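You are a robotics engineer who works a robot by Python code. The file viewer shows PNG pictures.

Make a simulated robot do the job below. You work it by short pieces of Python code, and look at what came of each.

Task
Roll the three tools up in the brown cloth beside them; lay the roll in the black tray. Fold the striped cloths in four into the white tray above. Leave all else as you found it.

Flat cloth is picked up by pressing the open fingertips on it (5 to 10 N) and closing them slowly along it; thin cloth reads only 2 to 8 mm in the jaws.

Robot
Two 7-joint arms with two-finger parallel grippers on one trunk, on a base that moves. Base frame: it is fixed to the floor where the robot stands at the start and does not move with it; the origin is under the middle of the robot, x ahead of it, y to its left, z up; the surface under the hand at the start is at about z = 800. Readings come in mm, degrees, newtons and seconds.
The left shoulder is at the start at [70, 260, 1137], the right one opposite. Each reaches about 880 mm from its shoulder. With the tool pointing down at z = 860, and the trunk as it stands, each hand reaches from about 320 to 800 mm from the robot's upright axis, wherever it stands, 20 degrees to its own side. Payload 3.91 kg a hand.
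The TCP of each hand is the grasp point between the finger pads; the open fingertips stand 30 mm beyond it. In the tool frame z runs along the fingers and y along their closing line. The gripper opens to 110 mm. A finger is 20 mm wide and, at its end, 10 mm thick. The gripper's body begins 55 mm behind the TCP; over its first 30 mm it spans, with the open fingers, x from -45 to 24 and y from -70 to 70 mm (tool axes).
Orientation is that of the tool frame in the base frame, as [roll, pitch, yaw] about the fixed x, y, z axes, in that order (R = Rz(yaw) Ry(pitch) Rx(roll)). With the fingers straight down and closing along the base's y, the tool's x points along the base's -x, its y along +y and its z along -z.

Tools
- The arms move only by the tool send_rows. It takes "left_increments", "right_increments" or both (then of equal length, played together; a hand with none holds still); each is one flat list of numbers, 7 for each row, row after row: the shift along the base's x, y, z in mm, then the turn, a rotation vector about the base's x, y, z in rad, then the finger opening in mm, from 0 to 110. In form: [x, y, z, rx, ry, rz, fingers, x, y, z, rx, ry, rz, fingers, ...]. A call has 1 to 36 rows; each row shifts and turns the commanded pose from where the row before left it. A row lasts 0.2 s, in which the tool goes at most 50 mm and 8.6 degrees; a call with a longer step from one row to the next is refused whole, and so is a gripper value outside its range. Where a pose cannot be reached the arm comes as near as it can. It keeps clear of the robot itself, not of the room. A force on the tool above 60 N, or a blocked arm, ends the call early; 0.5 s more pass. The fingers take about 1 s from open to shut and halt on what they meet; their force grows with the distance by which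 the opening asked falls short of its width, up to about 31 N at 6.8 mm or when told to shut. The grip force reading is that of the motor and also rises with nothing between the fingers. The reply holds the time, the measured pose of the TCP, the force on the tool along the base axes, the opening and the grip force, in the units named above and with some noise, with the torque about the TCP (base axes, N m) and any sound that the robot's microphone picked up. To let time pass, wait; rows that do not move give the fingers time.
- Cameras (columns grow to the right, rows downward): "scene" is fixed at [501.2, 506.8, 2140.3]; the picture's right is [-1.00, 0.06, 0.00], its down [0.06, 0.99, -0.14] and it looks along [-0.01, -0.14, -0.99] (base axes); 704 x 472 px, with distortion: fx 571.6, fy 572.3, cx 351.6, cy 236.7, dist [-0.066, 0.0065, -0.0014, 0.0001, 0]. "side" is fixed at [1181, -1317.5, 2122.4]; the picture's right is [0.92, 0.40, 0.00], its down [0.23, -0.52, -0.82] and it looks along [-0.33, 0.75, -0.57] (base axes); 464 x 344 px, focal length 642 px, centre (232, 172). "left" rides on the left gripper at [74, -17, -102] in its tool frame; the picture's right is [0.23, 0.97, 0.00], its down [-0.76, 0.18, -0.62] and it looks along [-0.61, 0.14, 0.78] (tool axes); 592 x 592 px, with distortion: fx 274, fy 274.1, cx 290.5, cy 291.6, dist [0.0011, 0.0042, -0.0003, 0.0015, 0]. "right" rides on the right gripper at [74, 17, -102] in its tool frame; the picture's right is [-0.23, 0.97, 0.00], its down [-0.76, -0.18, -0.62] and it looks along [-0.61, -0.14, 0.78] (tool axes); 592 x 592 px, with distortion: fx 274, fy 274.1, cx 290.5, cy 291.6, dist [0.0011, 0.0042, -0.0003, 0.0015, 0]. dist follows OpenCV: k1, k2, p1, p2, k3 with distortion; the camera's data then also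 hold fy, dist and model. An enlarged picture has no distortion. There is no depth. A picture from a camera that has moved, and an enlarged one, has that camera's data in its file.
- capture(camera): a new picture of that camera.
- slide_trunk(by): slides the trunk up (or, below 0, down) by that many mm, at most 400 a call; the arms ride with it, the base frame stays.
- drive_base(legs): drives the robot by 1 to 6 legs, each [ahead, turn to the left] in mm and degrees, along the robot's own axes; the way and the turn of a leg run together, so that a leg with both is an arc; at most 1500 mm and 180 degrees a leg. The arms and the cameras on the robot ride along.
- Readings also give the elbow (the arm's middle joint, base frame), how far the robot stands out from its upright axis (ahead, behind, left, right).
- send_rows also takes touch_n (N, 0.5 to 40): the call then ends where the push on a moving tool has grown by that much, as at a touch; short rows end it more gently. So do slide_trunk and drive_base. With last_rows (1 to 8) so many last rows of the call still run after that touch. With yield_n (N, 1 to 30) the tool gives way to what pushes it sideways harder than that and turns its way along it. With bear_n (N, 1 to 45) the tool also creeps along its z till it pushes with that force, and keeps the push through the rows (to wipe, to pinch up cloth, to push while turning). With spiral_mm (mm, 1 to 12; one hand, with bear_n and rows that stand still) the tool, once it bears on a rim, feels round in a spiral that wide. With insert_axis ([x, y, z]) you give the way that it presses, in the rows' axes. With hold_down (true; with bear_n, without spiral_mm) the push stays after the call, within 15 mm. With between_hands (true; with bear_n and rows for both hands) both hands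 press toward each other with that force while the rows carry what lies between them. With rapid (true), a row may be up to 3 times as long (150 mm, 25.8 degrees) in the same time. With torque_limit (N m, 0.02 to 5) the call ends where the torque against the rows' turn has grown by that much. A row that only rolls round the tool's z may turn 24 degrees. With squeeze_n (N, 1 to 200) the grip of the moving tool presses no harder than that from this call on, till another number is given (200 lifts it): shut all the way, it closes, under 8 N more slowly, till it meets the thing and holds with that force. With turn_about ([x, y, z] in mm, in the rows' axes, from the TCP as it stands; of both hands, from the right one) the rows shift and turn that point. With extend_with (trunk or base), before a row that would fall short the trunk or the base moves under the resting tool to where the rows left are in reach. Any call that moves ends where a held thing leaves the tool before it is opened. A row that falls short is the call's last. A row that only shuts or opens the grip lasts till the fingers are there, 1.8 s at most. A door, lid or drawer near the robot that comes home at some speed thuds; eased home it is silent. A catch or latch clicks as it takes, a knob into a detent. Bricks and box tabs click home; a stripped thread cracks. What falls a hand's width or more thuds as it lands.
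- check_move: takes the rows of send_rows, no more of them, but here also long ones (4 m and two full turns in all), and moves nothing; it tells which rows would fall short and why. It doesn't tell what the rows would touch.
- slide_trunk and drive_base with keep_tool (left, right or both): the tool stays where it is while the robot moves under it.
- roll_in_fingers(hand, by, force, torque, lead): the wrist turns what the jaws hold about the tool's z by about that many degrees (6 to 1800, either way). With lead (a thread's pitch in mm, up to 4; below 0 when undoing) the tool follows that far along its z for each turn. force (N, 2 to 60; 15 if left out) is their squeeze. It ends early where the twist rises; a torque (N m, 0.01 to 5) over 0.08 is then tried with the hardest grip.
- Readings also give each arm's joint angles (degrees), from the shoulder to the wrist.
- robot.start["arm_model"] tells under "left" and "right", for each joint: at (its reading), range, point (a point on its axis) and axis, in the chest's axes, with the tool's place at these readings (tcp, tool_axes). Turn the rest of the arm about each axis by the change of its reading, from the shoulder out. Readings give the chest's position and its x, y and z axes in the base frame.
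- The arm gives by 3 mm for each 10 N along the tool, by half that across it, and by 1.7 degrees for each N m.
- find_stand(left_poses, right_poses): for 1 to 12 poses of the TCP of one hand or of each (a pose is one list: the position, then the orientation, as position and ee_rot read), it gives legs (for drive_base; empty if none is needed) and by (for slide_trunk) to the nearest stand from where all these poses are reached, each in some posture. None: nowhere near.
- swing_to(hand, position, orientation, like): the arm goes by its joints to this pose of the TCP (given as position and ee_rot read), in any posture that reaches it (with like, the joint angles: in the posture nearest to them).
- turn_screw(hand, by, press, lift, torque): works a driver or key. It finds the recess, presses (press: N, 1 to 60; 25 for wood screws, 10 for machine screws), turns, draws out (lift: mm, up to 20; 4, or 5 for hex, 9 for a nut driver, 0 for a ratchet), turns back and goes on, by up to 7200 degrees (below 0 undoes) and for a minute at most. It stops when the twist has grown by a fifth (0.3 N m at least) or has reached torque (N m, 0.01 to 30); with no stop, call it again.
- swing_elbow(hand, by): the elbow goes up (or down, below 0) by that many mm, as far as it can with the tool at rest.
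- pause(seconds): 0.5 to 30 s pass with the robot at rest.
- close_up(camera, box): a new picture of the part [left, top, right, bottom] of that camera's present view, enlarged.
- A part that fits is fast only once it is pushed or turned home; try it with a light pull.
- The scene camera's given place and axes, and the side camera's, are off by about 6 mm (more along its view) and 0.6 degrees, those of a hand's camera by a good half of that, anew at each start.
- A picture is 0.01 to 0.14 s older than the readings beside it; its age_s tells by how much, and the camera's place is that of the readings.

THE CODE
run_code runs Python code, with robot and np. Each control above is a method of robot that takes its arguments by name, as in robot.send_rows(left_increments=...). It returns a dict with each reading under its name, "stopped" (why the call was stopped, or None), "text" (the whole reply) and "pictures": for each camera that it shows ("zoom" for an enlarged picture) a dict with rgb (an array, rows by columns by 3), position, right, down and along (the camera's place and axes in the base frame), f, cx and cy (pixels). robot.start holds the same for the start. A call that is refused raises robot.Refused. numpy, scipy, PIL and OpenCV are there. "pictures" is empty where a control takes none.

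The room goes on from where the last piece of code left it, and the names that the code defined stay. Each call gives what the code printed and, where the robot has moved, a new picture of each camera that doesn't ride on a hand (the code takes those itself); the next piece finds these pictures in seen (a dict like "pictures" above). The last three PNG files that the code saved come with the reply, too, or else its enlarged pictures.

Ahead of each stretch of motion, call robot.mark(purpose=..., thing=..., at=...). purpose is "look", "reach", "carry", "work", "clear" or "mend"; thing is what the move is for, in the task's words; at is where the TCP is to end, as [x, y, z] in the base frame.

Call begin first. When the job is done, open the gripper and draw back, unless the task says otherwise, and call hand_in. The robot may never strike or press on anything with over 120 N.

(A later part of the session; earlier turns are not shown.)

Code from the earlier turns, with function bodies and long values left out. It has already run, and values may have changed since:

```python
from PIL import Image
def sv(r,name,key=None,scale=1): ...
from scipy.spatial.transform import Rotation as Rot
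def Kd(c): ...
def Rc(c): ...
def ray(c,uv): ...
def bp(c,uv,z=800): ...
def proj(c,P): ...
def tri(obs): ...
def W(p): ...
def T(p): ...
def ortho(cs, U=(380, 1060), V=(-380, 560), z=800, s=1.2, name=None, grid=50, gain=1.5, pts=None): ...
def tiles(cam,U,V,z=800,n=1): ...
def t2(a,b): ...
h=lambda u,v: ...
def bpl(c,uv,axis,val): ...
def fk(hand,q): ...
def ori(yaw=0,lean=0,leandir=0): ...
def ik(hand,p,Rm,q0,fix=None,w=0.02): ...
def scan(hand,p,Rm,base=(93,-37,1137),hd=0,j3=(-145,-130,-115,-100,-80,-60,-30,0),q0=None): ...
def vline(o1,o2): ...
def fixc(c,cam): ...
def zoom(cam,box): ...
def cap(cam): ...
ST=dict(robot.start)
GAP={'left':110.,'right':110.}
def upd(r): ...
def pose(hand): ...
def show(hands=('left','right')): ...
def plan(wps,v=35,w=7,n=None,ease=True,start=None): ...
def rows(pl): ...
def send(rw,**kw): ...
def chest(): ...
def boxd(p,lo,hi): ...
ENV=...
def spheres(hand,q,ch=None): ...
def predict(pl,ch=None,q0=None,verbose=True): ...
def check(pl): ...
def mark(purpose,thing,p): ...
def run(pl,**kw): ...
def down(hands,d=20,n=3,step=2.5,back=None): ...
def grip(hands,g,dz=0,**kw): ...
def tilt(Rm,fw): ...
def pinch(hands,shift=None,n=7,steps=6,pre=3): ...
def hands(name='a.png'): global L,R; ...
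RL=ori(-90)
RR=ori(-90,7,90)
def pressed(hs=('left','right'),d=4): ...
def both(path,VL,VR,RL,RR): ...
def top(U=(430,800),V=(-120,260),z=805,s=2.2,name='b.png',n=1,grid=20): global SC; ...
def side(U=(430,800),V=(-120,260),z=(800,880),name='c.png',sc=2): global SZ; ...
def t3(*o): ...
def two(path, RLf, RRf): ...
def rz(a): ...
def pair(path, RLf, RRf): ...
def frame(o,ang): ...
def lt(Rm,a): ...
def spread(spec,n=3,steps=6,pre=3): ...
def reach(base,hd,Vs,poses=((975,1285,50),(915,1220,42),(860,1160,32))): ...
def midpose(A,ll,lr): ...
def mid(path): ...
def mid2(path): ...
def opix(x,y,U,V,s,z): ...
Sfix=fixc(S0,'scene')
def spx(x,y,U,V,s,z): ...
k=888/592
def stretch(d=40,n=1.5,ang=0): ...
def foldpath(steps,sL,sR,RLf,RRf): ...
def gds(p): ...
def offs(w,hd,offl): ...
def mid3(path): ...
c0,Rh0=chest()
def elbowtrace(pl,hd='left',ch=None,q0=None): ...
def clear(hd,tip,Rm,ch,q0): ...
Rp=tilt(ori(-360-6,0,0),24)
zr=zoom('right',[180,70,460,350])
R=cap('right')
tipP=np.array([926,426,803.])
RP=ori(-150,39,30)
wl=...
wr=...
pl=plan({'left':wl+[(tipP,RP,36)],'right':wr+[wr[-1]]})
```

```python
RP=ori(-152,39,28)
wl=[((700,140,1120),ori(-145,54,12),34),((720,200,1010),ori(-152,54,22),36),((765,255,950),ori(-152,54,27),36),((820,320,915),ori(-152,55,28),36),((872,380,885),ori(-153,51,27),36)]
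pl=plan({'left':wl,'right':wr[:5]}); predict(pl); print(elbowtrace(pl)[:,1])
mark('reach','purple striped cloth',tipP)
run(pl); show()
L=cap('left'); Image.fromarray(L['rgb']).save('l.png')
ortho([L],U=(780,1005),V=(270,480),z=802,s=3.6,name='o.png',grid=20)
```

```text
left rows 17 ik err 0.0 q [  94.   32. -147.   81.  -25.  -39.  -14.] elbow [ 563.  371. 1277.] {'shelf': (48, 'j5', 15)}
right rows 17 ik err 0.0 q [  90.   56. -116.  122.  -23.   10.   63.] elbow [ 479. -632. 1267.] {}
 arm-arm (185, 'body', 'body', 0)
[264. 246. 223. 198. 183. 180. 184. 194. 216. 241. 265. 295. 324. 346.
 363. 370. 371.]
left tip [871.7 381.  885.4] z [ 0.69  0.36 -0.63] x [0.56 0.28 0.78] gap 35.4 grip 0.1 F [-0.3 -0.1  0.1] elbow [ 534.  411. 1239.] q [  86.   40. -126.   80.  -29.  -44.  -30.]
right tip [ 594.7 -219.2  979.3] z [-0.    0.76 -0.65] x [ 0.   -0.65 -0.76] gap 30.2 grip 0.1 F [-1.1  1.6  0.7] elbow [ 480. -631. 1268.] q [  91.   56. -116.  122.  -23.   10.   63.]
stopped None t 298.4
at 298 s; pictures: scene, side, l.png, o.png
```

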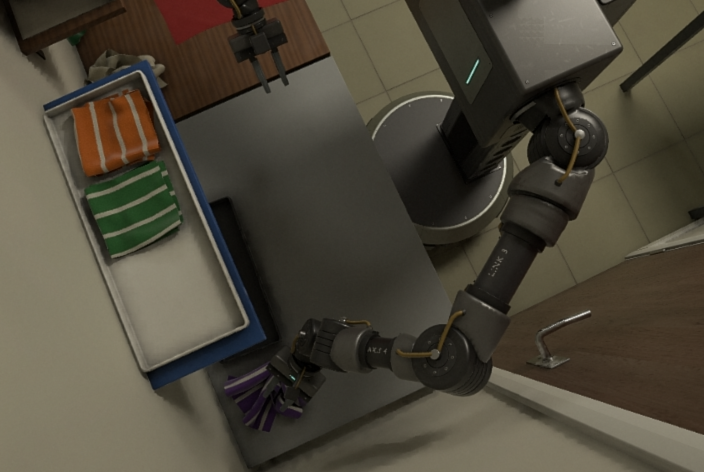

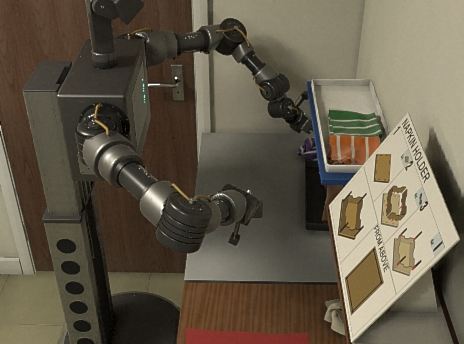

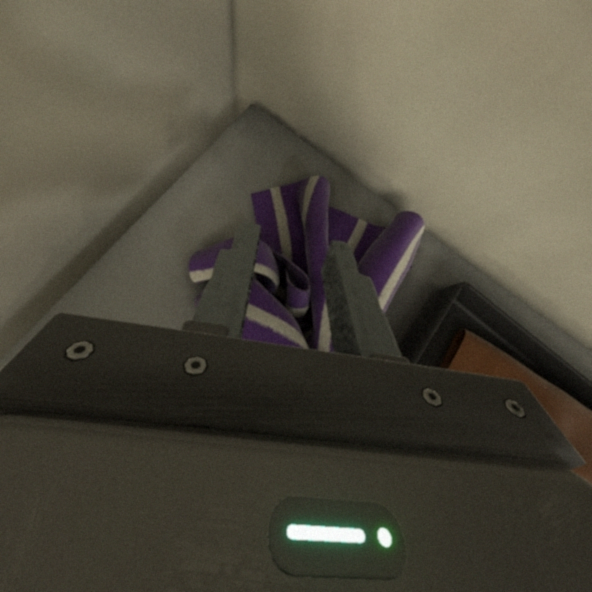

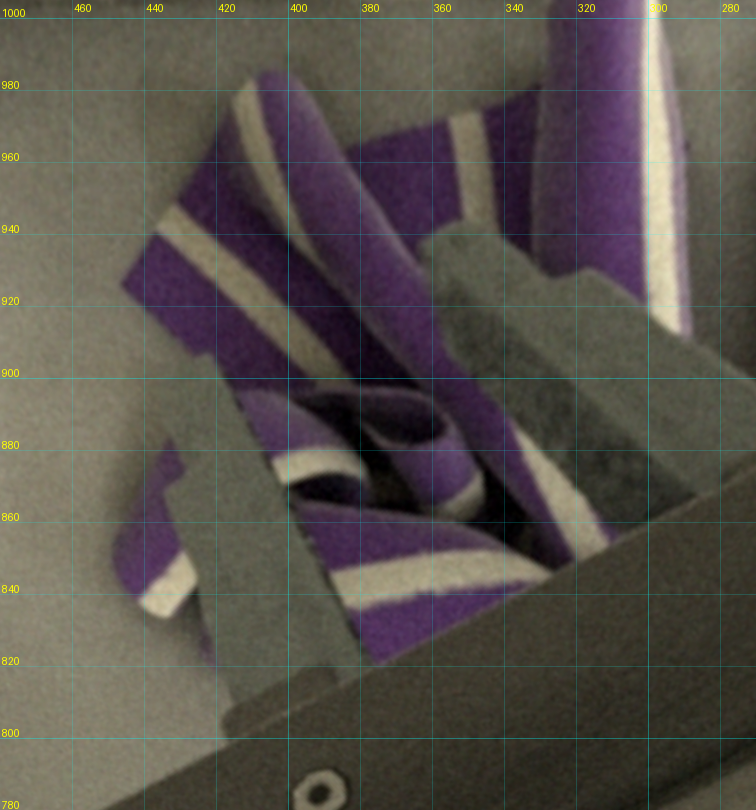

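```python
tipP=np.array([930,422,807.])
pl=plan({'left':[((908,408,858),ori(-152,44,28),34),(tipP+np.array([0,0,14]),RP,32)]},v=25); predict(pl); check(pl)
mark('reach','purple striped cloth',tipP)
run(pl)
r=down(['left'],d=22,n=3,step=2.2); show()
L=cap('left'); zl=zoom('left',[190,120,410,340]); Image.fromarray(np.clip(zl['rgb']*1.6,0,255).astype(np.uint8)).save('z.png')
```

```text
left rows 6 ik err 0.0 q [  76.   27. -124.   37.  -28.   -8.  -38.] elbow [ 566.  334. 1175.] {'wallL': (52, 'elbow', 1), 'frame': (44, 'elbow', 1), 'shelf': (52, 'j5', 4)}
every row is in reach
STOP: stopped in row 8 (left hand): the force on the tool changed by as much as was asked; the commanded pose now lies on the row's line, as far along as the tool got
left tip [930.1 421.2 808.1] z [ 0.56  0.29 -0.78] x [0.69 0.37 0.63] gap 32.4 grip 0.0 F [-0.4  0.1  0.6] elbow [ 564.  328. 1160.] q [  73.   26. -121.   33.  -28.   -8.  -41.]
right tip [ 594.3 -219.2  979.3] z [-0.    0.76 -0.65] x [ 0.   -0.65 -0.76] gap 30.2 grip 0.1 F [-0.8  1.3  0.4] elbow [ 480. -631. 1267.] q [  91.   56. -116.  122.  -23.   10.   63.]
stopped stopped in row 8 (left hand): the force on the tool changed by as much as was asked; the commanded pose now lies on the row's line, as far along as the tool got t 302.2
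at 302 s; pictures: scene, side, z.png
```

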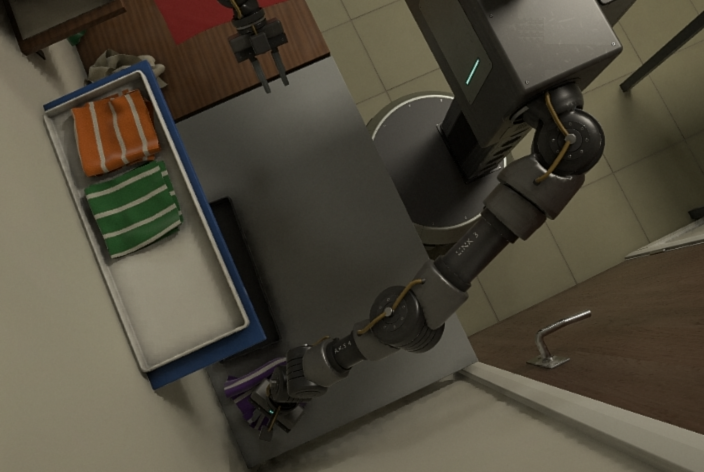

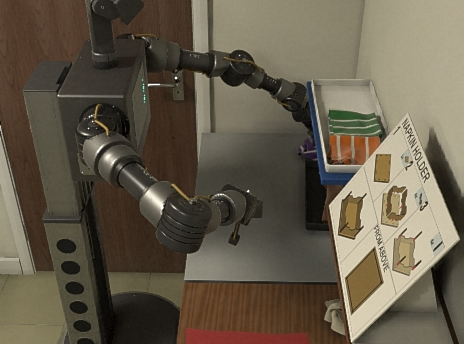

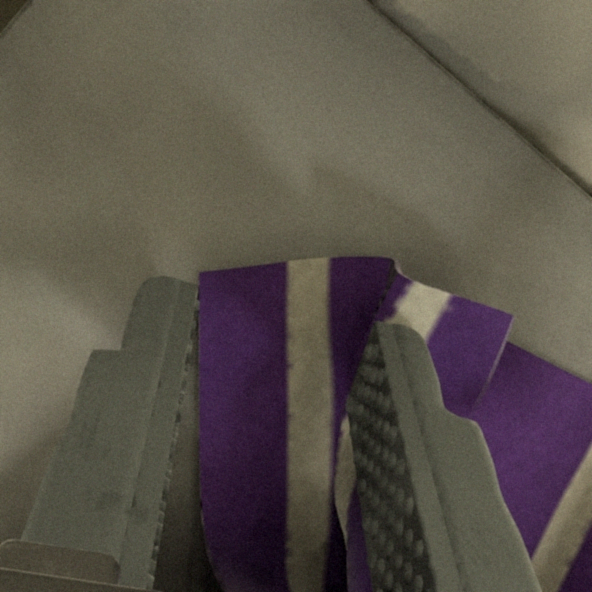

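```python
p,Rm=pose('left'); ey=rz(118)[:,0]; ef=rz(28)[:,0]
print(Rm[:,1])
a=p+np.array([0,0,14])+3*ey; b=p+np.array([0,0,7])+10*ey+2*ef
pl=plan({'left':[(a,RP,30),(b,RP,28)]},n=4,start=pressed(('left',),1))
mark('reach','purple striped cloth',b)
run(pl)
r=down(['left'],d=14,n=3,step=2.0); show()
L=cap('left'); zl=zoom('left',[190,120,410,340]); Image.fromarray(np.clip(zl['rgb']*1.6,0,255).astype(np.uint8)).save('z.png')
```

```text
[ 0.4655893  -0.88498423  0.00543312]
STOP: stopped in row 7 (left hand): the force on the tool changed by as much as was asked; the commanded pose now lies on the row's line, as far along as the tool got
left tip [926.2 430.2 807.6] z [ 0.56  0.3  -0.78] x [0.68 0.37 0.63] gap 29.4 grip 0.0 F [-0.1 -0.4  1. ] elbow [ 562.  335. 1160.] q [  73.   27. -121.   34.  -27.   -8.  -41.]
right tip [ 594.2 -219.4  979.3] z [-0.    0.76 -0.65] x [ 0.   -0.65 -0.76] gap 30.2 grip 0.2 F [-1.   1.3  0.4] elbow [ 480. -631. 1267.] q [  91.   56. -116.  122.  -23.   10.   63.]
stopped stopped in row 7 (left hand): the force on the tool changed by as much as was asked; the commanded pose now lies on the row's line, as far along as the tool got t 305.2
at 305 s; pictures: scene, side, z.png
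```

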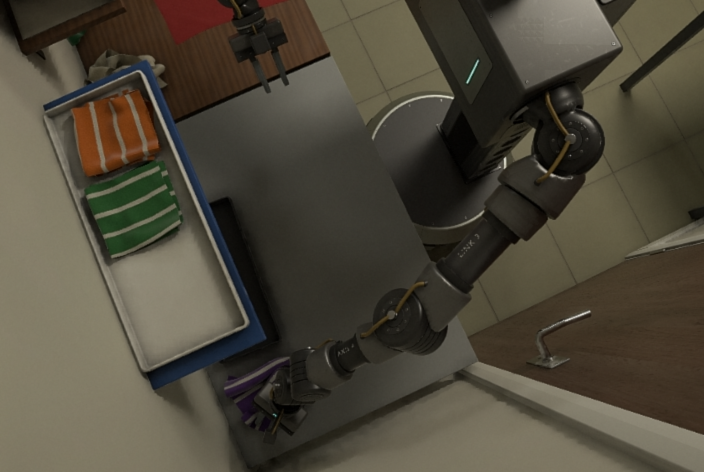

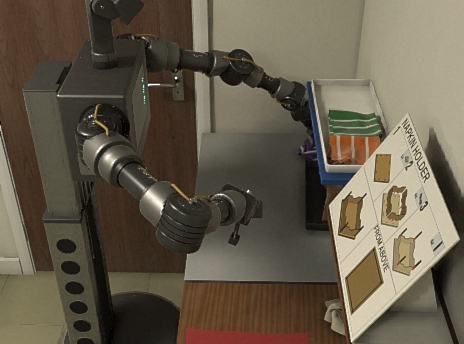

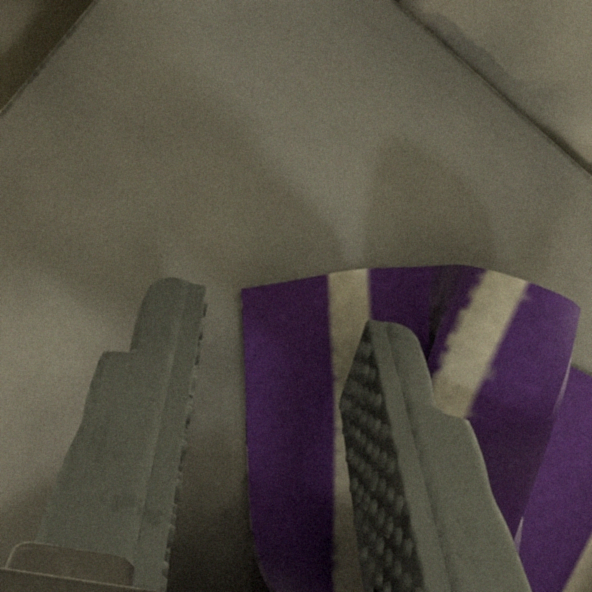

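```python
r=pinch(['left'],n=7,steps=6,pre=3); show()
L=cap('left'); zl=zoom('left',[190,120,410,340]); Image.fromarray(np.clip(zl['rgb']*1.6,0,255).astype(np.uint8)).save('z.png')
```

```text
left tip [929.8 431.8 807.4] z [ 0.56  0.3  -0.77] x [0.68 0.36 0.63] gap 2.0 grip 31.4 F [-1.9 -0.7  7.2] elbow [ 563.  325. 1154.] q [  72.   25. -121.   30.  -27.   -6.  -42.]
right tip [ 593.4 -219.8  979.6] z [-0.    0.76 -0.65] x [ 0.   -0.65 -0.76] gap 30.2 grip 0.0 F [-0.9  1.5  0.6] elbow [ 480. -631. 1267.] q [  91.   56. -116.  122.  -23.   10.   63.]
stopped None t 308.4
at 308 s; pictures: scene, side, z.png
```

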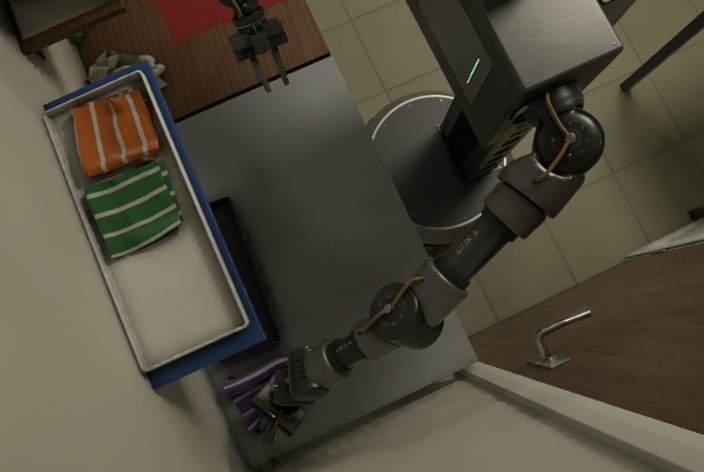

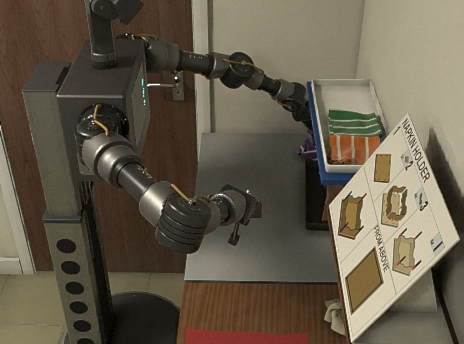

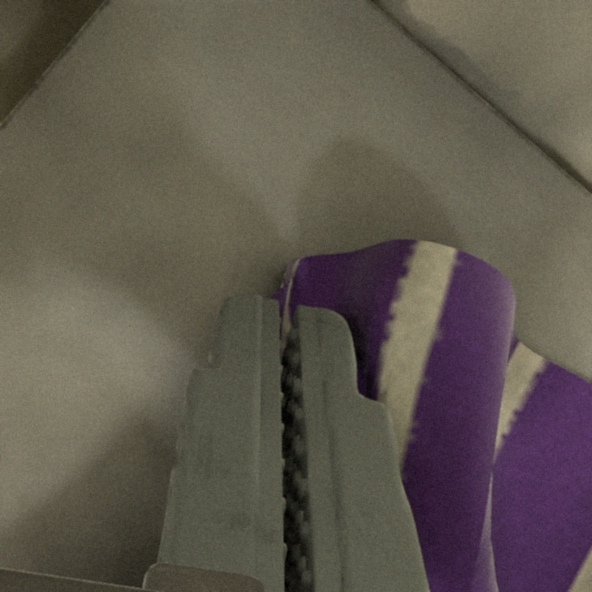

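```python
def trial(o,A):
    Fq,e1q,e2q=frame(o,A)
    lay=pair([(*Fq(d,0,0)[:2],z,255,A,a,0) for d,z,a in ((0,1070,0),(90,985,8),(182,908,18),(155,900,18),(58,860,18),(22,812,18))],RL,RR)
    ML_,MR_=midpose(A,13,19)
    lay['left']+=[(Fq(40,-100,60),rz(A)@tilt(RL,12),20),(Fq(114,0,40),ML_,30),(Fq(114,0,5),ML_,30),(Fq(114,0,55),ML_,30)]
    lay['right']+=[(Fq(10,100,60),rz(A)@tilt(RR,20),20),(Fq(24,0,40),MR_,30),(Fq(24,0,5),MR_,30),(Fq(24,0,55),MR_,30)]
    st={hd:lay[hd][0] for hd in lay}; lay={hd:lay[hd][1:] for hd in lay}
    pl=plan(lay,start=st); print(o,A, 'corners',Fq(0,-136,0).round(),Fq(0,136,0).round(),Fq(140,136,0).round())
    q0={'left':[110,30,-100,120,-60,0,60],'right':[100,30,-100,120,-60,0,80]}
    c,Rh=chest()
    for hd in q0: q0[hd]=ik(hd,Rh.T@(st[hd][0]-30*st[hd][1][:,2]-c),Rh.T@st[hd][1],np.array(q0[hd],float),w=0.02)[0]
    predict(pl,q0=q0); print('  elbowV max',elbowtrace(pl,q0=q0['left'])[:,1].max())
for o,A in (((530,-112),30),((550,-80),34),((560,-40),34),((560,-60),40),((545,-20),30)):
    trial(o,A)
```

```text
(530, -112) 30 corners [462.   6. 800.] [ 598. -230.  800.] [ 719. -160.  800.]
left rows 32 ik err 0.1 q [  94.   -1. -128.   87.  -45.   17.   29.] elbow [ 611.  158. 1286.] {'shelf': (56, 'j5', 29)}
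right rows 32 ik err 230.0 q [  72.    7. -101.  120.  -84.  -41.  172.] elbow [ 597. -352. 1153.] {'wfront': (-50, 'j6', 5), 'wright': (-21, 'j5', 10), 'shelf': (-54, 'j5', 10)}
 arm-arm (-37, 'body', 'cam', 21)
  elbowV max 225.0
(550, -80) 34 corners [474.  33. 800.] [ 626. -193.  800.] [ 742. -114.  800.]
left rows 32 ik err 0.1 q [  94.    5. -129.   88.  -46.   17.   28.] elbow [ 611.  194. 1286.] {'shelf': (42, 'j5', 29), 'wfront': (54, 'j5', 32)}
right rows 32 ik err 202.9 q [ 71.   4. -98. 113. -84. -40. 164.] elbow [ 596. -330. 1148.] {'wfront': (-54, 'j5', 10), 'shelf': (-54, 'j5', 10), 'wright': (11, 'j5', 11)}
 arm-arm (-21, 'body', 'cam', 20)
  elbowV max 264.0
(560, -40) 34 corners [484.  73. 800.] [ 636. -153.  800.] [752. -74. 800.]
left rows 32 ik err 0.0 q [ 101.    3. -145.   91.  -28.   22.   33.] elbow [ 608.  190. 1326.] {'shelf': (39, 'j5', 31), 'wfront': (51, 'j5', 32)}
right rows 32 ik err 184.6 q [ 70.  -1. -95. 105. -84. -39. 160.] elbow [ 592. -297. 1143.] {'wfront': (-52, 'j5', 9), 'shelf': (-54, 'j5', 10), 'wright': (52, 'body', 1)}
 arm-arm (1, 'body', 'body', 23)
  elbowV max 248.0
(560, -60) 40 corners [473.  44. 800.] [ 647. -164.  800.] [755. -74. 800.]
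left rows 32 ik err 9.3 q [  90.   12. -119.   90.  -55.   12.   27.] elbow [ 607.  242. 1261.] {'shelf': (37, 'j5', 31), 'wfront': (49, 'j5', 32)}
right rows 32 ik err 183.5 q [ 68.   4. -93. 109. -84. -39. 152.] elbow [ 590. -326. 1132.] {'wfront': (-54, 'j5', 9), 'shelf': (-54, 'j5', 10), 'wright': (34, 'j5', 12)}
 arm-arm (-17, 'body', 'cam', 20)
  elbowV max 268.0
(545, -20) 30 corners [477.  98. 800.] [ 613. -138.  800.] [734. -68. 800.]
left rows 32 ik err 9.0 q [ 101.    5. -144.   93.  -31.   20.   28.] elbow [ 608.  203. 1325.] {'shelf': (45, 'j5', 31), 'wfront': (57, 'j5', 32)}
right rows 32 ik err 183.7 q [   5.  -21.  -25.  107.  -54. -109.   46.] elbow [ 295. -190.  932.] {'wfront': (-54, 'j5', 4), 'shelf': (-48, 'wrist', 3)}
 arm-arm (7, 'body', 'body', 22)
  elbowV max 273.0
at 308 s; pictures: none, as the robot has not moved
```

```python
import linecache
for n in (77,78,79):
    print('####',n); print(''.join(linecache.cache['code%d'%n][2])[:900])
RLp=ori(-90,4,-90); RRp=ori(-270,6,90)
def trial(o,A,RL=RLp,RR=RRp,j7=60):
    Fq,e1q,e2q=frame(o,A)
    lay=pair([(*Fq(d,0,0)[:2],z,255,A,a,0) for d,z,a in ((0,1070,0),(90,985,8),(182,908,18),(155,900,18),(58,860,18),(22,812,18))],RL,RR)
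    ML_,MR_=midpose(A,13,19)
    lay['left']+=[(Fq(40,-100,60),rz(A)@tilt(RL,12),20),(Fq(114,0,40),ML_,30),(Fq(114,0,5),ML_,30),(Fq(114,0,55),ML_,30)]
    lay['right']+=[(Fq(10,100,60),rz(A)@tilt(RR,20),20),(Fq(24,0,40),MR_,30),(Fq(24,0,5),MR_,30),(Fq(24,0,55),MR_,30)]
    st={hd:lay[hd][0] for hd in lay}; lay={hd:lay[hd][1:] for hd in lay}
    pl=plan(lay,start=st); print(o,A, 'corners',Fq(0,-136,0).round(),Fq(0,136,0).round(),Fq(140,136,0).round())
    q0={'left':[110,30,-100,120,-60,0,j7],'right':[100,30,-100,120,-60,0,80]}
    c,Rh=chest()
    for hd in q0: q0[hd]=ik(hd,Rh.T@(st[hd][0]-30*st[hd][1][:,2]-c),Rh.T@st[hd][1],np.array(q0[hd],float),w=0.02)[0]
    predict(pl,q0=q0); print('  elbowV max',elbowtrace(pl,q0=q0['left'])[:,1].max())
for o,A in (((530,-112),30),((545,-80),34),((545,-50),34),((550,-70),38)):
    trial(o,A)
```

```text
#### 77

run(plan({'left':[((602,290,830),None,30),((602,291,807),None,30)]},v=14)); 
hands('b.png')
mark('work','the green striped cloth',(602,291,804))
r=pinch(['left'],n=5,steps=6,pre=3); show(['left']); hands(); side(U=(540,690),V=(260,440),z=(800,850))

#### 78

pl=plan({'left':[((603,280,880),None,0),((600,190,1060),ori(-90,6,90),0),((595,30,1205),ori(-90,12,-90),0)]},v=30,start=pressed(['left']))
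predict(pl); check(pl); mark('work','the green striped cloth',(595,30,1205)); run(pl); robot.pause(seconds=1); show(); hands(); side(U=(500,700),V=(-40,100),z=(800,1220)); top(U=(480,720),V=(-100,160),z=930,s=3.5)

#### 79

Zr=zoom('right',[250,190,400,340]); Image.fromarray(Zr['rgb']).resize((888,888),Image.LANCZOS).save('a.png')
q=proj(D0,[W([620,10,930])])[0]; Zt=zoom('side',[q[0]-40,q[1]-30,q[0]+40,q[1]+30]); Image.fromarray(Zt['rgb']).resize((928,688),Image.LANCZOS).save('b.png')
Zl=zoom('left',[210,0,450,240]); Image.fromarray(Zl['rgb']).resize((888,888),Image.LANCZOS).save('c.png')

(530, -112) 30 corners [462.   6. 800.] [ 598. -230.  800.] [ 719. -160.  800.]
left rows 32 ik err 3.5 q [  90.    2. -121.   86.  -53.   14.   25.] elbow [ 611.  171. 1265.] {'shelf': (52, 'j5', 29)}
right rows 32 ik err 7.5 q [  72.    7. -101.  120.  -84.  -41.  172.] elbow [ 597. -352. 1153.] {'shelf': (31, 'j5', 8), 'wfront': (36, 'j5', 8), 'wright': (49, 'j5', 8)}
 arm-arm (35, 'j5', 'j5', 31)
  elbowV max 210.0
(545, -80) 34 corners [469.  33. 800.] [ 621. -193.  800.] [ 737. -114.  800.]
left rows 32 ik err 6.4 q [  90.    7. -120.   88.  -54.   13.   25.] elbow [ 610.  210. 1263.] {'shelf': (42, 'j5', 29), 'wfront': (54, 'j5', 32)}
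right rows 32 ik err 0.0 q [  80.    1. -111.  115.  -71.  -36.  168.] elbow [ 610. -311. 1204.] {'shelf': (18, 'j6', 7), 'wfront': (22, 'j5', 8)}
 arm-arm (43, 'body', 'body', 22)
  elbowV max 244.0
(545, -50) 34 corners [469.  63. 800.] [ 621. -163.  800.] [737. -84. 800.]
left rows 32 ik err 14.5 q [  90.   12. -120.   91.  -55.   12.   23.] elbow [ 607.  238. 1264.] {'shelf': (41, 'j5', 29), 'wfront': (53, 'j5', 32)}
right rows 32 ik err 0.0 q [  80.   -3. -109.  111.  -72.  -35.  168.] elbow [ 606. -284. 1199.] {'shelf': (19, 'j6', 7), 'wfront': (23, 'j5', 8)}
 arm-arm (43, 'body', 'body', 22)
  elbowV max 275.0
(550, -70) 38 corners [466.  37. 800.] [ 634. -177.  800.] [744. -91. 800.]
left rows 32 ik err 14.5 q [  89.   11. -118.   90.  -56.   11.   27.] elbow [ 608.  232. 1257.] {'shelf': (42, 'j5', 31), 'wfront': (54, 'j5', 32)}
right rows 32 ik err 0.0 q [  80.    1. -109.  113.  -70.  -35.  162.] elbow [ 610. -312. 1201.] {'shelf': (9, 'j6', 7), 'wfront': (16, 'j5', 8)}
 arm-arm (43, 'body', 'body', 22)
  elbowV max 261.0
at 308 s; pictures: none, as the robot has not moved
```

```python
wl=[((912,412,858),ori(-152,45,29),0),((870,375,895),ori(-151,54,30),0),((815,315,935),ori(-148,56,30),0),((755,250,990),ori(-140,54,28),0),((690,170,1075),ori(-122,42,15),0),((630,80,1160),ori(-102,22,-20),0),((595,30,1205),ori(-90,12,-90),0)]
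pl=plan({'left':wl},v=30,start=pressed(['left'])); predict(pl); print(elbowtrace(pl)[:,1]); check(pl)
```

```text
left rows 26 ik err 0.1 q [ 130.   26. -101.  118.  -64.   34.   99.] elbow [ 504.  324. 1501.] {'shelf': (53, 'j5', 3), 'frame': (39, 'elbow', 7), 'wallL': (49, 'elbow', 7)}
[336. 362. 383. 399. 408. 413. 414. 410. 398. 370. 323. 289. 287. 288.
 290. 294. 302. 312. 322. 331. 340. 342. 336. 330. 326. 324.]
every row is in reach
at 308 s; pictures: scene, side
```

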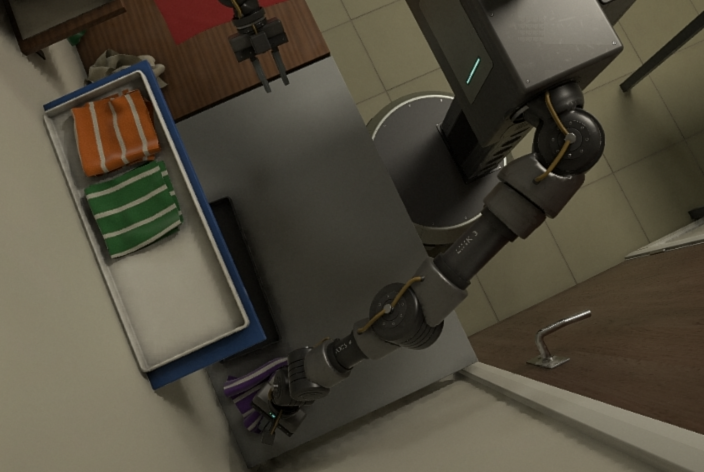

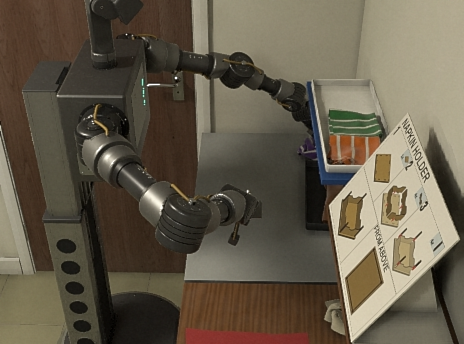

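```python
def worst_elbow(pl,hd='left'):
    c,Rh=chest(); P,Rs,Gp=pl[hd]; q=np.array(ST[hd+'_joint angles'],float); out=[]
    for i in range(1,len(P)):
        q,e=ik(hd,Rh.T@(P[i]-30*Rs[i][:,2]-c),Rh.T@Rs[i],q,w=0.05); J=[Rh@p+c for p in fk(hd,q)[2]]
        S,E,Wp=J[1],J[3],J[4]; a=(Wp-S)/np.linalg.norm(Wp-S)
        best=None
        for t in np.radians([-25,-12,0,12,25]):
            Ee=S+Rot.from_rotvec(a*t).apply(E-S); d=min(boxd(Ee,*ENV[k_])-70 for k_ in ('frame','wallL'))
            if best is None or d<best[0]: best=(round(d),round(Ee[1]))
        out.append(best)
    return out
wl=[((908,405,852),ori(-150,47,31),0),((862,355,882),ori(-147,57,33),0),((803,283,915),ori(-145,60,33),0),((745,212,975),ori(-138,56,30),0),((685,140,1070),ori(-122,42,15),0),((628,70,1160),ori(-102,22,-20),0),((595,30,1205),ori(-90,12,-90),0)]
pl=plan({'left':wl},v=30,start=pressed(['left'])); predict(pl); print(elbowtrace(pl)[:,1]); print(worst_elbow(pl)); check(pl)
```

```text
left rows 27 ik err 260.2 q [  24.  -20.  -14.  125.    0. -115.  -70.] elbow [408.  50. 968.] {'shelf': (55, 'j5', 3)}
[337. 362. 378. 388. 392. 393. 393. 389. 377. 364. 335. 303. 266. 221.
 211.  47.  45.  44.  43.  41.  40.  38.  37.  35.  77.  60.  50.]
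[(118, 343), (88, 371), (67, 390), (53, 401), (48, 405), (47, 404), (52, 398), (63, 391), (78, 377), (47, 400), (52, 392), (70, 374), (96, 348), (132, 312), (141, 303), (301, 143), (302, 142), (302, 142), (303, 141), (304, 140), (306, 138), (308, 136), (311, 133), (313, 131), (276, 168), (294, 150), (304, 140)]
left hand would fall short: row 16, 17, 18, 19, 20, 21, 22, 23, 24, 25, 26, 27 (row 16: joint 6 at its end (1 is at the shoulder); short by 29.0 mm and 6.0 degrees; another posture of the arm reaches the last pose; with extend_with the robot looks for a place from which the rows are in reach)
at 308 s; pictures: scene, side
```

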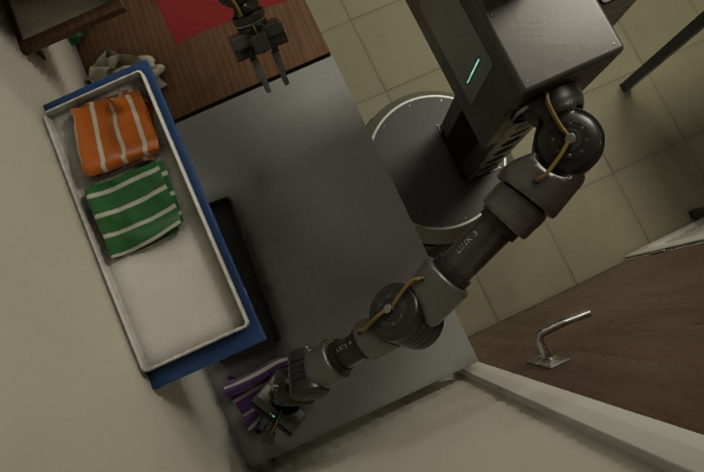

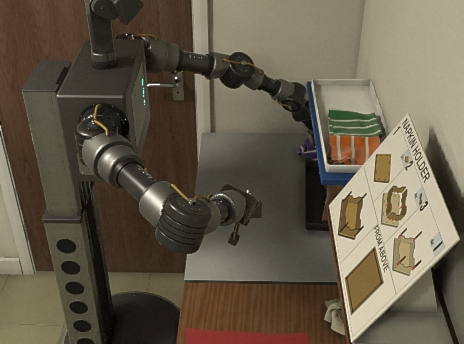

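```python
wl=[((908,405,852),ori(-150,47,31),0),((865,360,885),ori(-148,55,32),0),((808,295,925),ori(-146,54,32),0),((750,228,990),ori(-139,48,29),0),((688,150,1075),ori(-122,36,15),0),((630,75,1160),ori(-102,20,-20),0),((595,30,1205),ori(-90,12,-90),0)]
pl=plan({'left':wl},v=30,start=pressed(['left'])); predict(pl); print(elbowtrace(pl)[:,1]); we=worst_elbow(pl); print(we)
rw=rows(pl); txt=robot.check_move(left_increments=[float(x) for x in rw['left_increments'].ravel()])['text']; print(txt)
if 'every row is in reach' in txt and min(w_[0] for w_ in we)>25:
    mark('work','purple striped cloth',(595,30,1205)); run(pl); robot.pause(seconds=1); show()
    hands('h.png'); side(U=(500,700),V=(-40,100),z=(800,1220),name='s.png'); top(U=(480,720),V=(-100,160),z=930,s=3.5,name='b.png')
```

```text
left rows 26 ik err 0.1 q [127.  26. -96. 117. -69.  33.  98.] elbow [ 515.  326. 1486.] {'shelf': (48, 'j5', 7), 'frame': (55, 'elbow', 6)}
[336. 361. 378. 390. 396. 399. 399. 392. 379. 356. 329. 307. 298. 298.
 300. 302. 306. 313. 320. 328. 336. 340. 335. 331. 327. 326.]
[(118, 343), (88, 371), (67, 390), (52, 402), (44, 409), (42, 410), (46, 405), (58, 394), (76, 379), (94, 368), (111, 356), (125, 342), (132, 335), (135, 332), (137, 330), (139, 328), (140, 327), (139, 328), (132, 330), (124, 335), (114, 336), (109, 340), (114, 335), (118, 331), (122, 327), (123, 326)]
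every row is in reach
left tip [ 592.7   28.7 1203.7] z [ 0.   -0.22 -0.98] x [ 0.    0.98 -0.22] gap 2.0 grip 30.8 F [-0.  -0.1 -0.2] elbow [ 500.  325. 1508.] q [ 132.   26. -104.  119.  -61.   34.  100.]
right tip [ 594.4 -219.2  979.3] z [-0.    0.76 -0.65] x [ 0.   -0.65 -0.76] gap 30.2 grip 0.0 F [-0.7  1.1  0.5] elbow [ 480. -631. 1267.] q [  91.   56. -116.  122.  -23.   10.   63.]
stopped None t 314.0
at 316 s; pictures: scene, side, h.png, s.png, b.png
```

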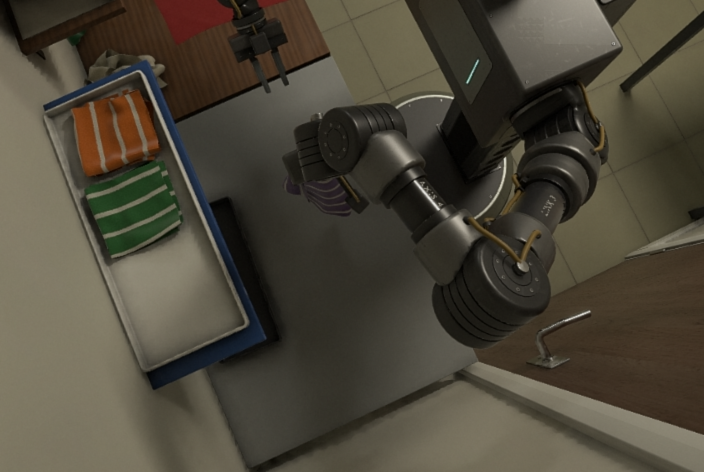

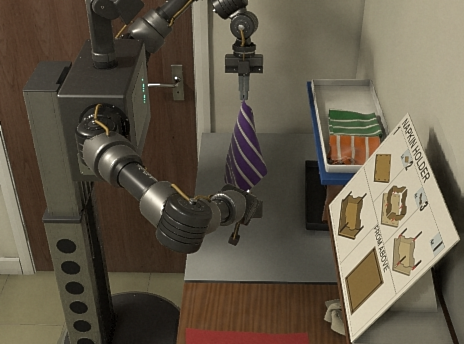

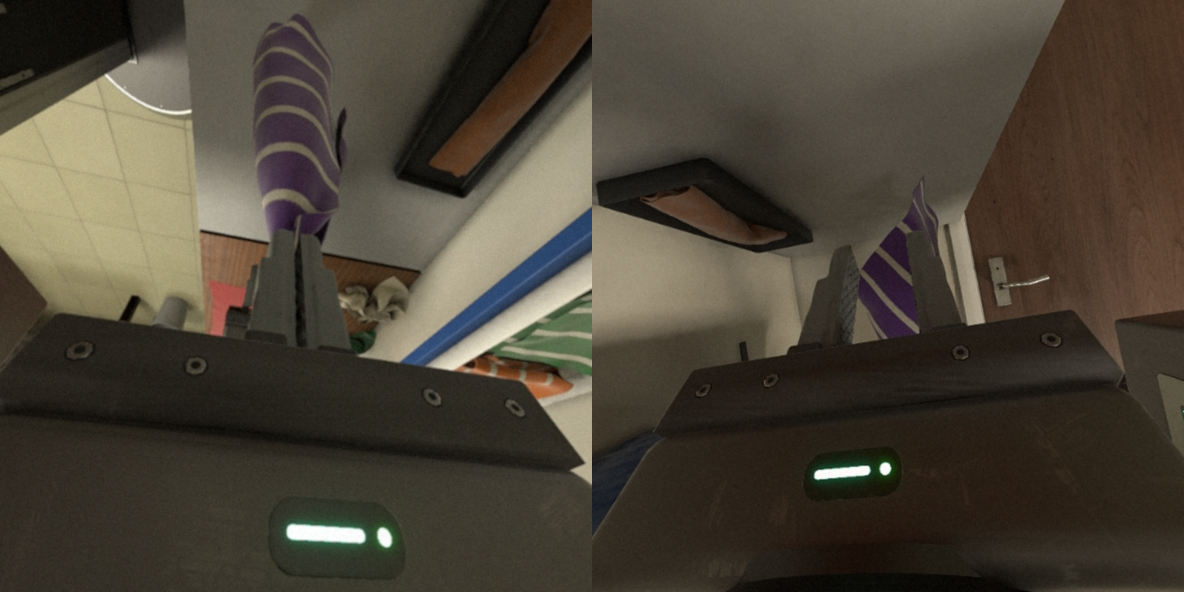

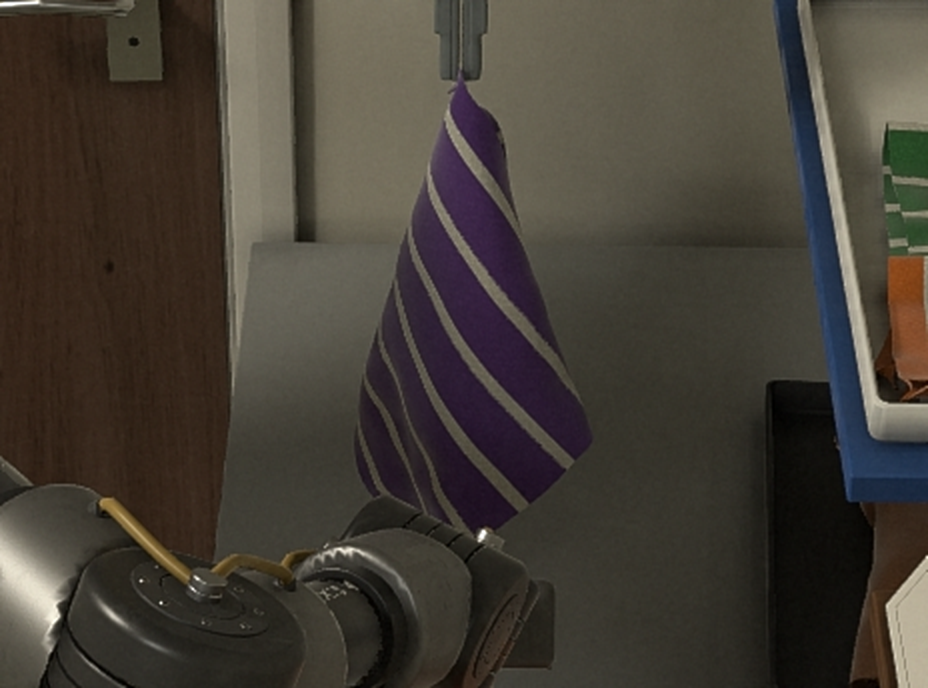

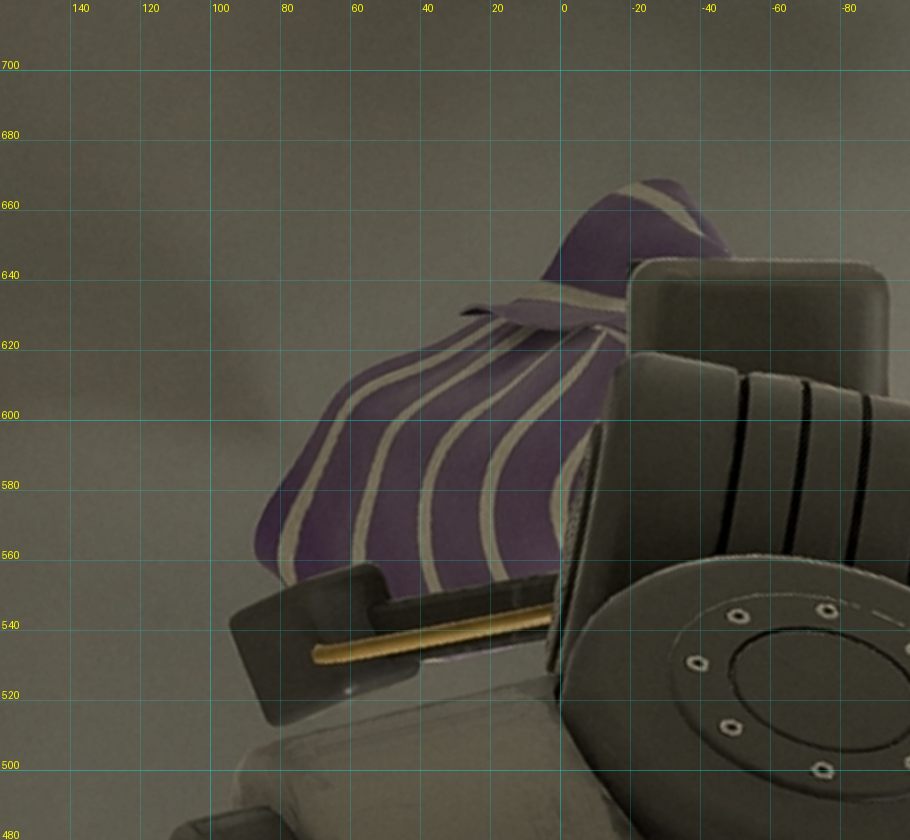

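```python
g=((480,720),(-100,160),3.5,930)
Zl=zoom('left',[230,80,410,260]); Image.fromarray(np.clip(Zl['rgb']*1.6,0,255).astype(np.uint8)).resize((888,888),Image.LANCZOS).save('a.png')
q=proj(Sfix,[W([620,10,950])])[0]; Zs=zoom('scene',[q[0]-45,q[1]-35,q[0]+55,q[1]+35]); Image.fromarray(np.clip(Zs['rgb']*1.7,0,255).astype(np.uint8)).resize((1408,948),Image.LANCZOS).save('b.png')
print(t3((L,(343,108)),spx(462,314,*g)))
print('lowest',t3((R,(922-592,177)),(L,(297,15))))
```

```text
(array([ 631.8,   45.6, 1007.7]), array([1., 1.]))
lowest (array([557.6,  77.5, 818.5]), array([14.3, 14.3]))
at 318 s; pictures: a.png, b.png
```

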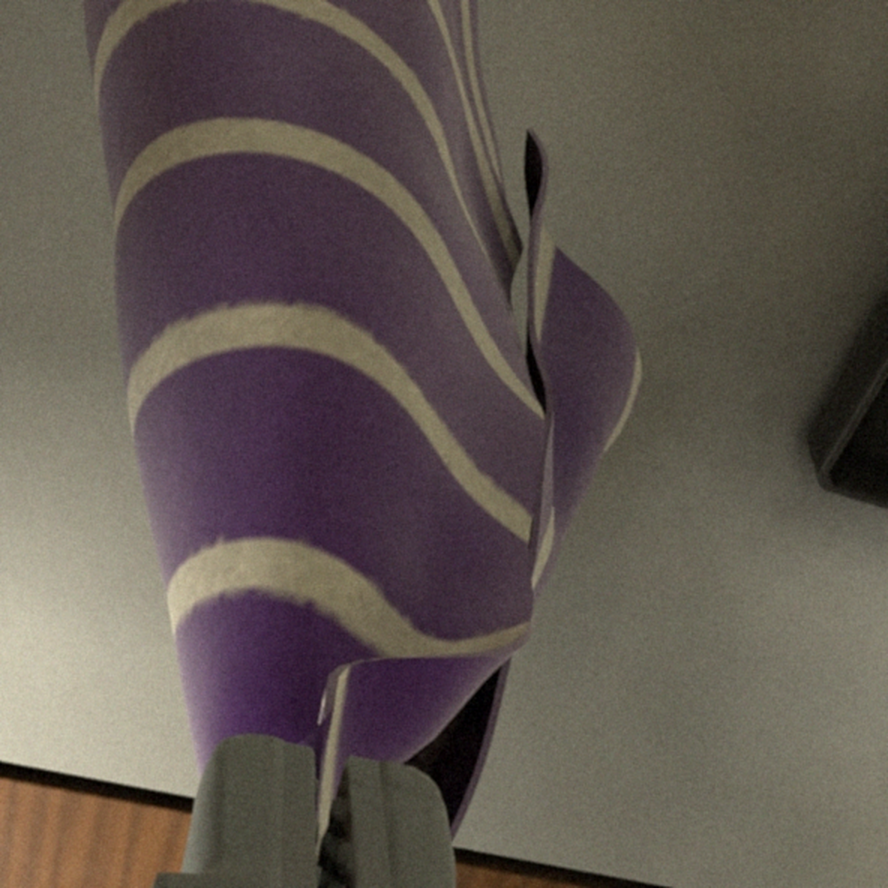

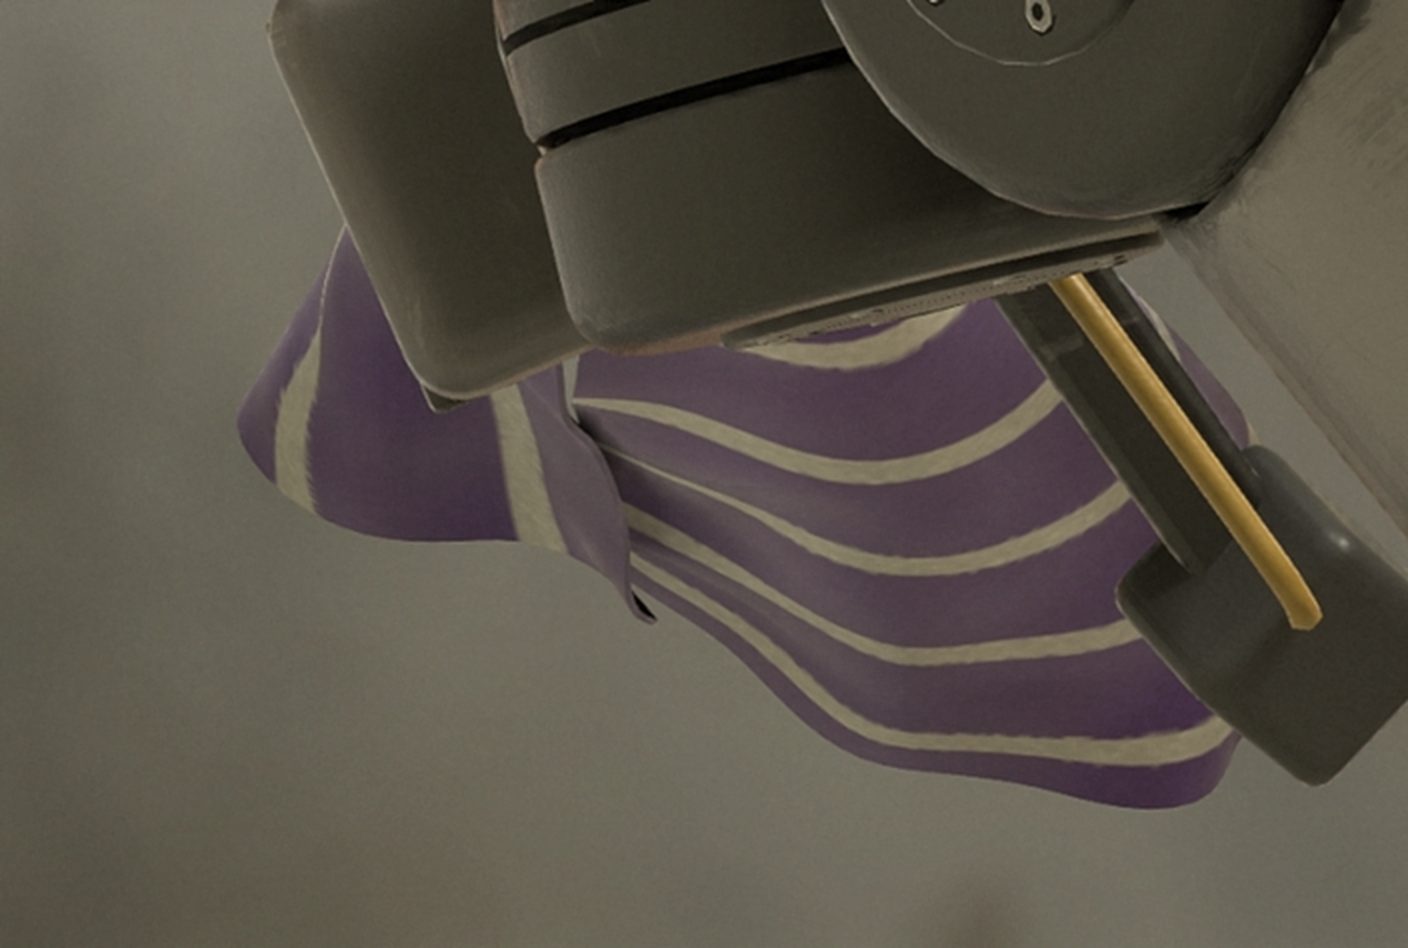

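```python
RH=ori(-270,76,90)
pl=plan({'left':[((625,35,1205),ori(-175,8,-170),0),((655,45,1205),ori(-262,4,95),0)],
         'right':[((605,-190,1005),ori(-270,60,90),32),((615,-110,1040),RH,32)]},v=25,w=7.5)
predict(pl); check(pl)
mark('work','purple striped cloth',(655,45,1205)); run(pl); robot.pause(seconds=1); show()
hands('h.png'); side(U=(560,760),V=(-40,100),z=(850,1220),name='s.png')
Zr=zoom('right',[190,150,390,350]); Image.fromarray(np.clip(Zr['rgb']*1.8,0,255).astype(np.uint8)).resize((888,888),Image.LANCZOS).save('b.png')
```

```text
left rows 25 ik err 0.0 q [ 146.    4. -136.  103.  -44.   47.  -80.] elbow [ 463.  189. 1579.] {}
right rows 25 ik err 0.0 q [  78.   48. -108.  117.   -0.   16.   65.] elbow [ 512. -593. 1209.] {}
 arm-arm (247, 'cam', 'body', 24)
every row is in reach
left tip [ 655.4   44.8 1204.8] z [-0.01  0.06 -1.  ] x [ 0.14 -0.99 -0.06] gap 1.8 grip 31.2 F [-0.1 -0.1  0. ] elbow [ 482.  208. 1563.] q [ 142.    7. -128.  102.  -55.   45.  -83.]
right tip [ 615.1 -109.6 1039.9] z [-0.    0.97 -0.24] x [ 0.01 -0.24 -0.97] gap 30.2 grip 0.1 F [-1.6  1.3  0.5] elbow [ 512. -593. 1208.] q [  78.   48. -108.  117.   -0.   16.   65.]
stopped None t 323.5
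at 325 s; pictures: scene, side, h.png, s.png, b.png
```

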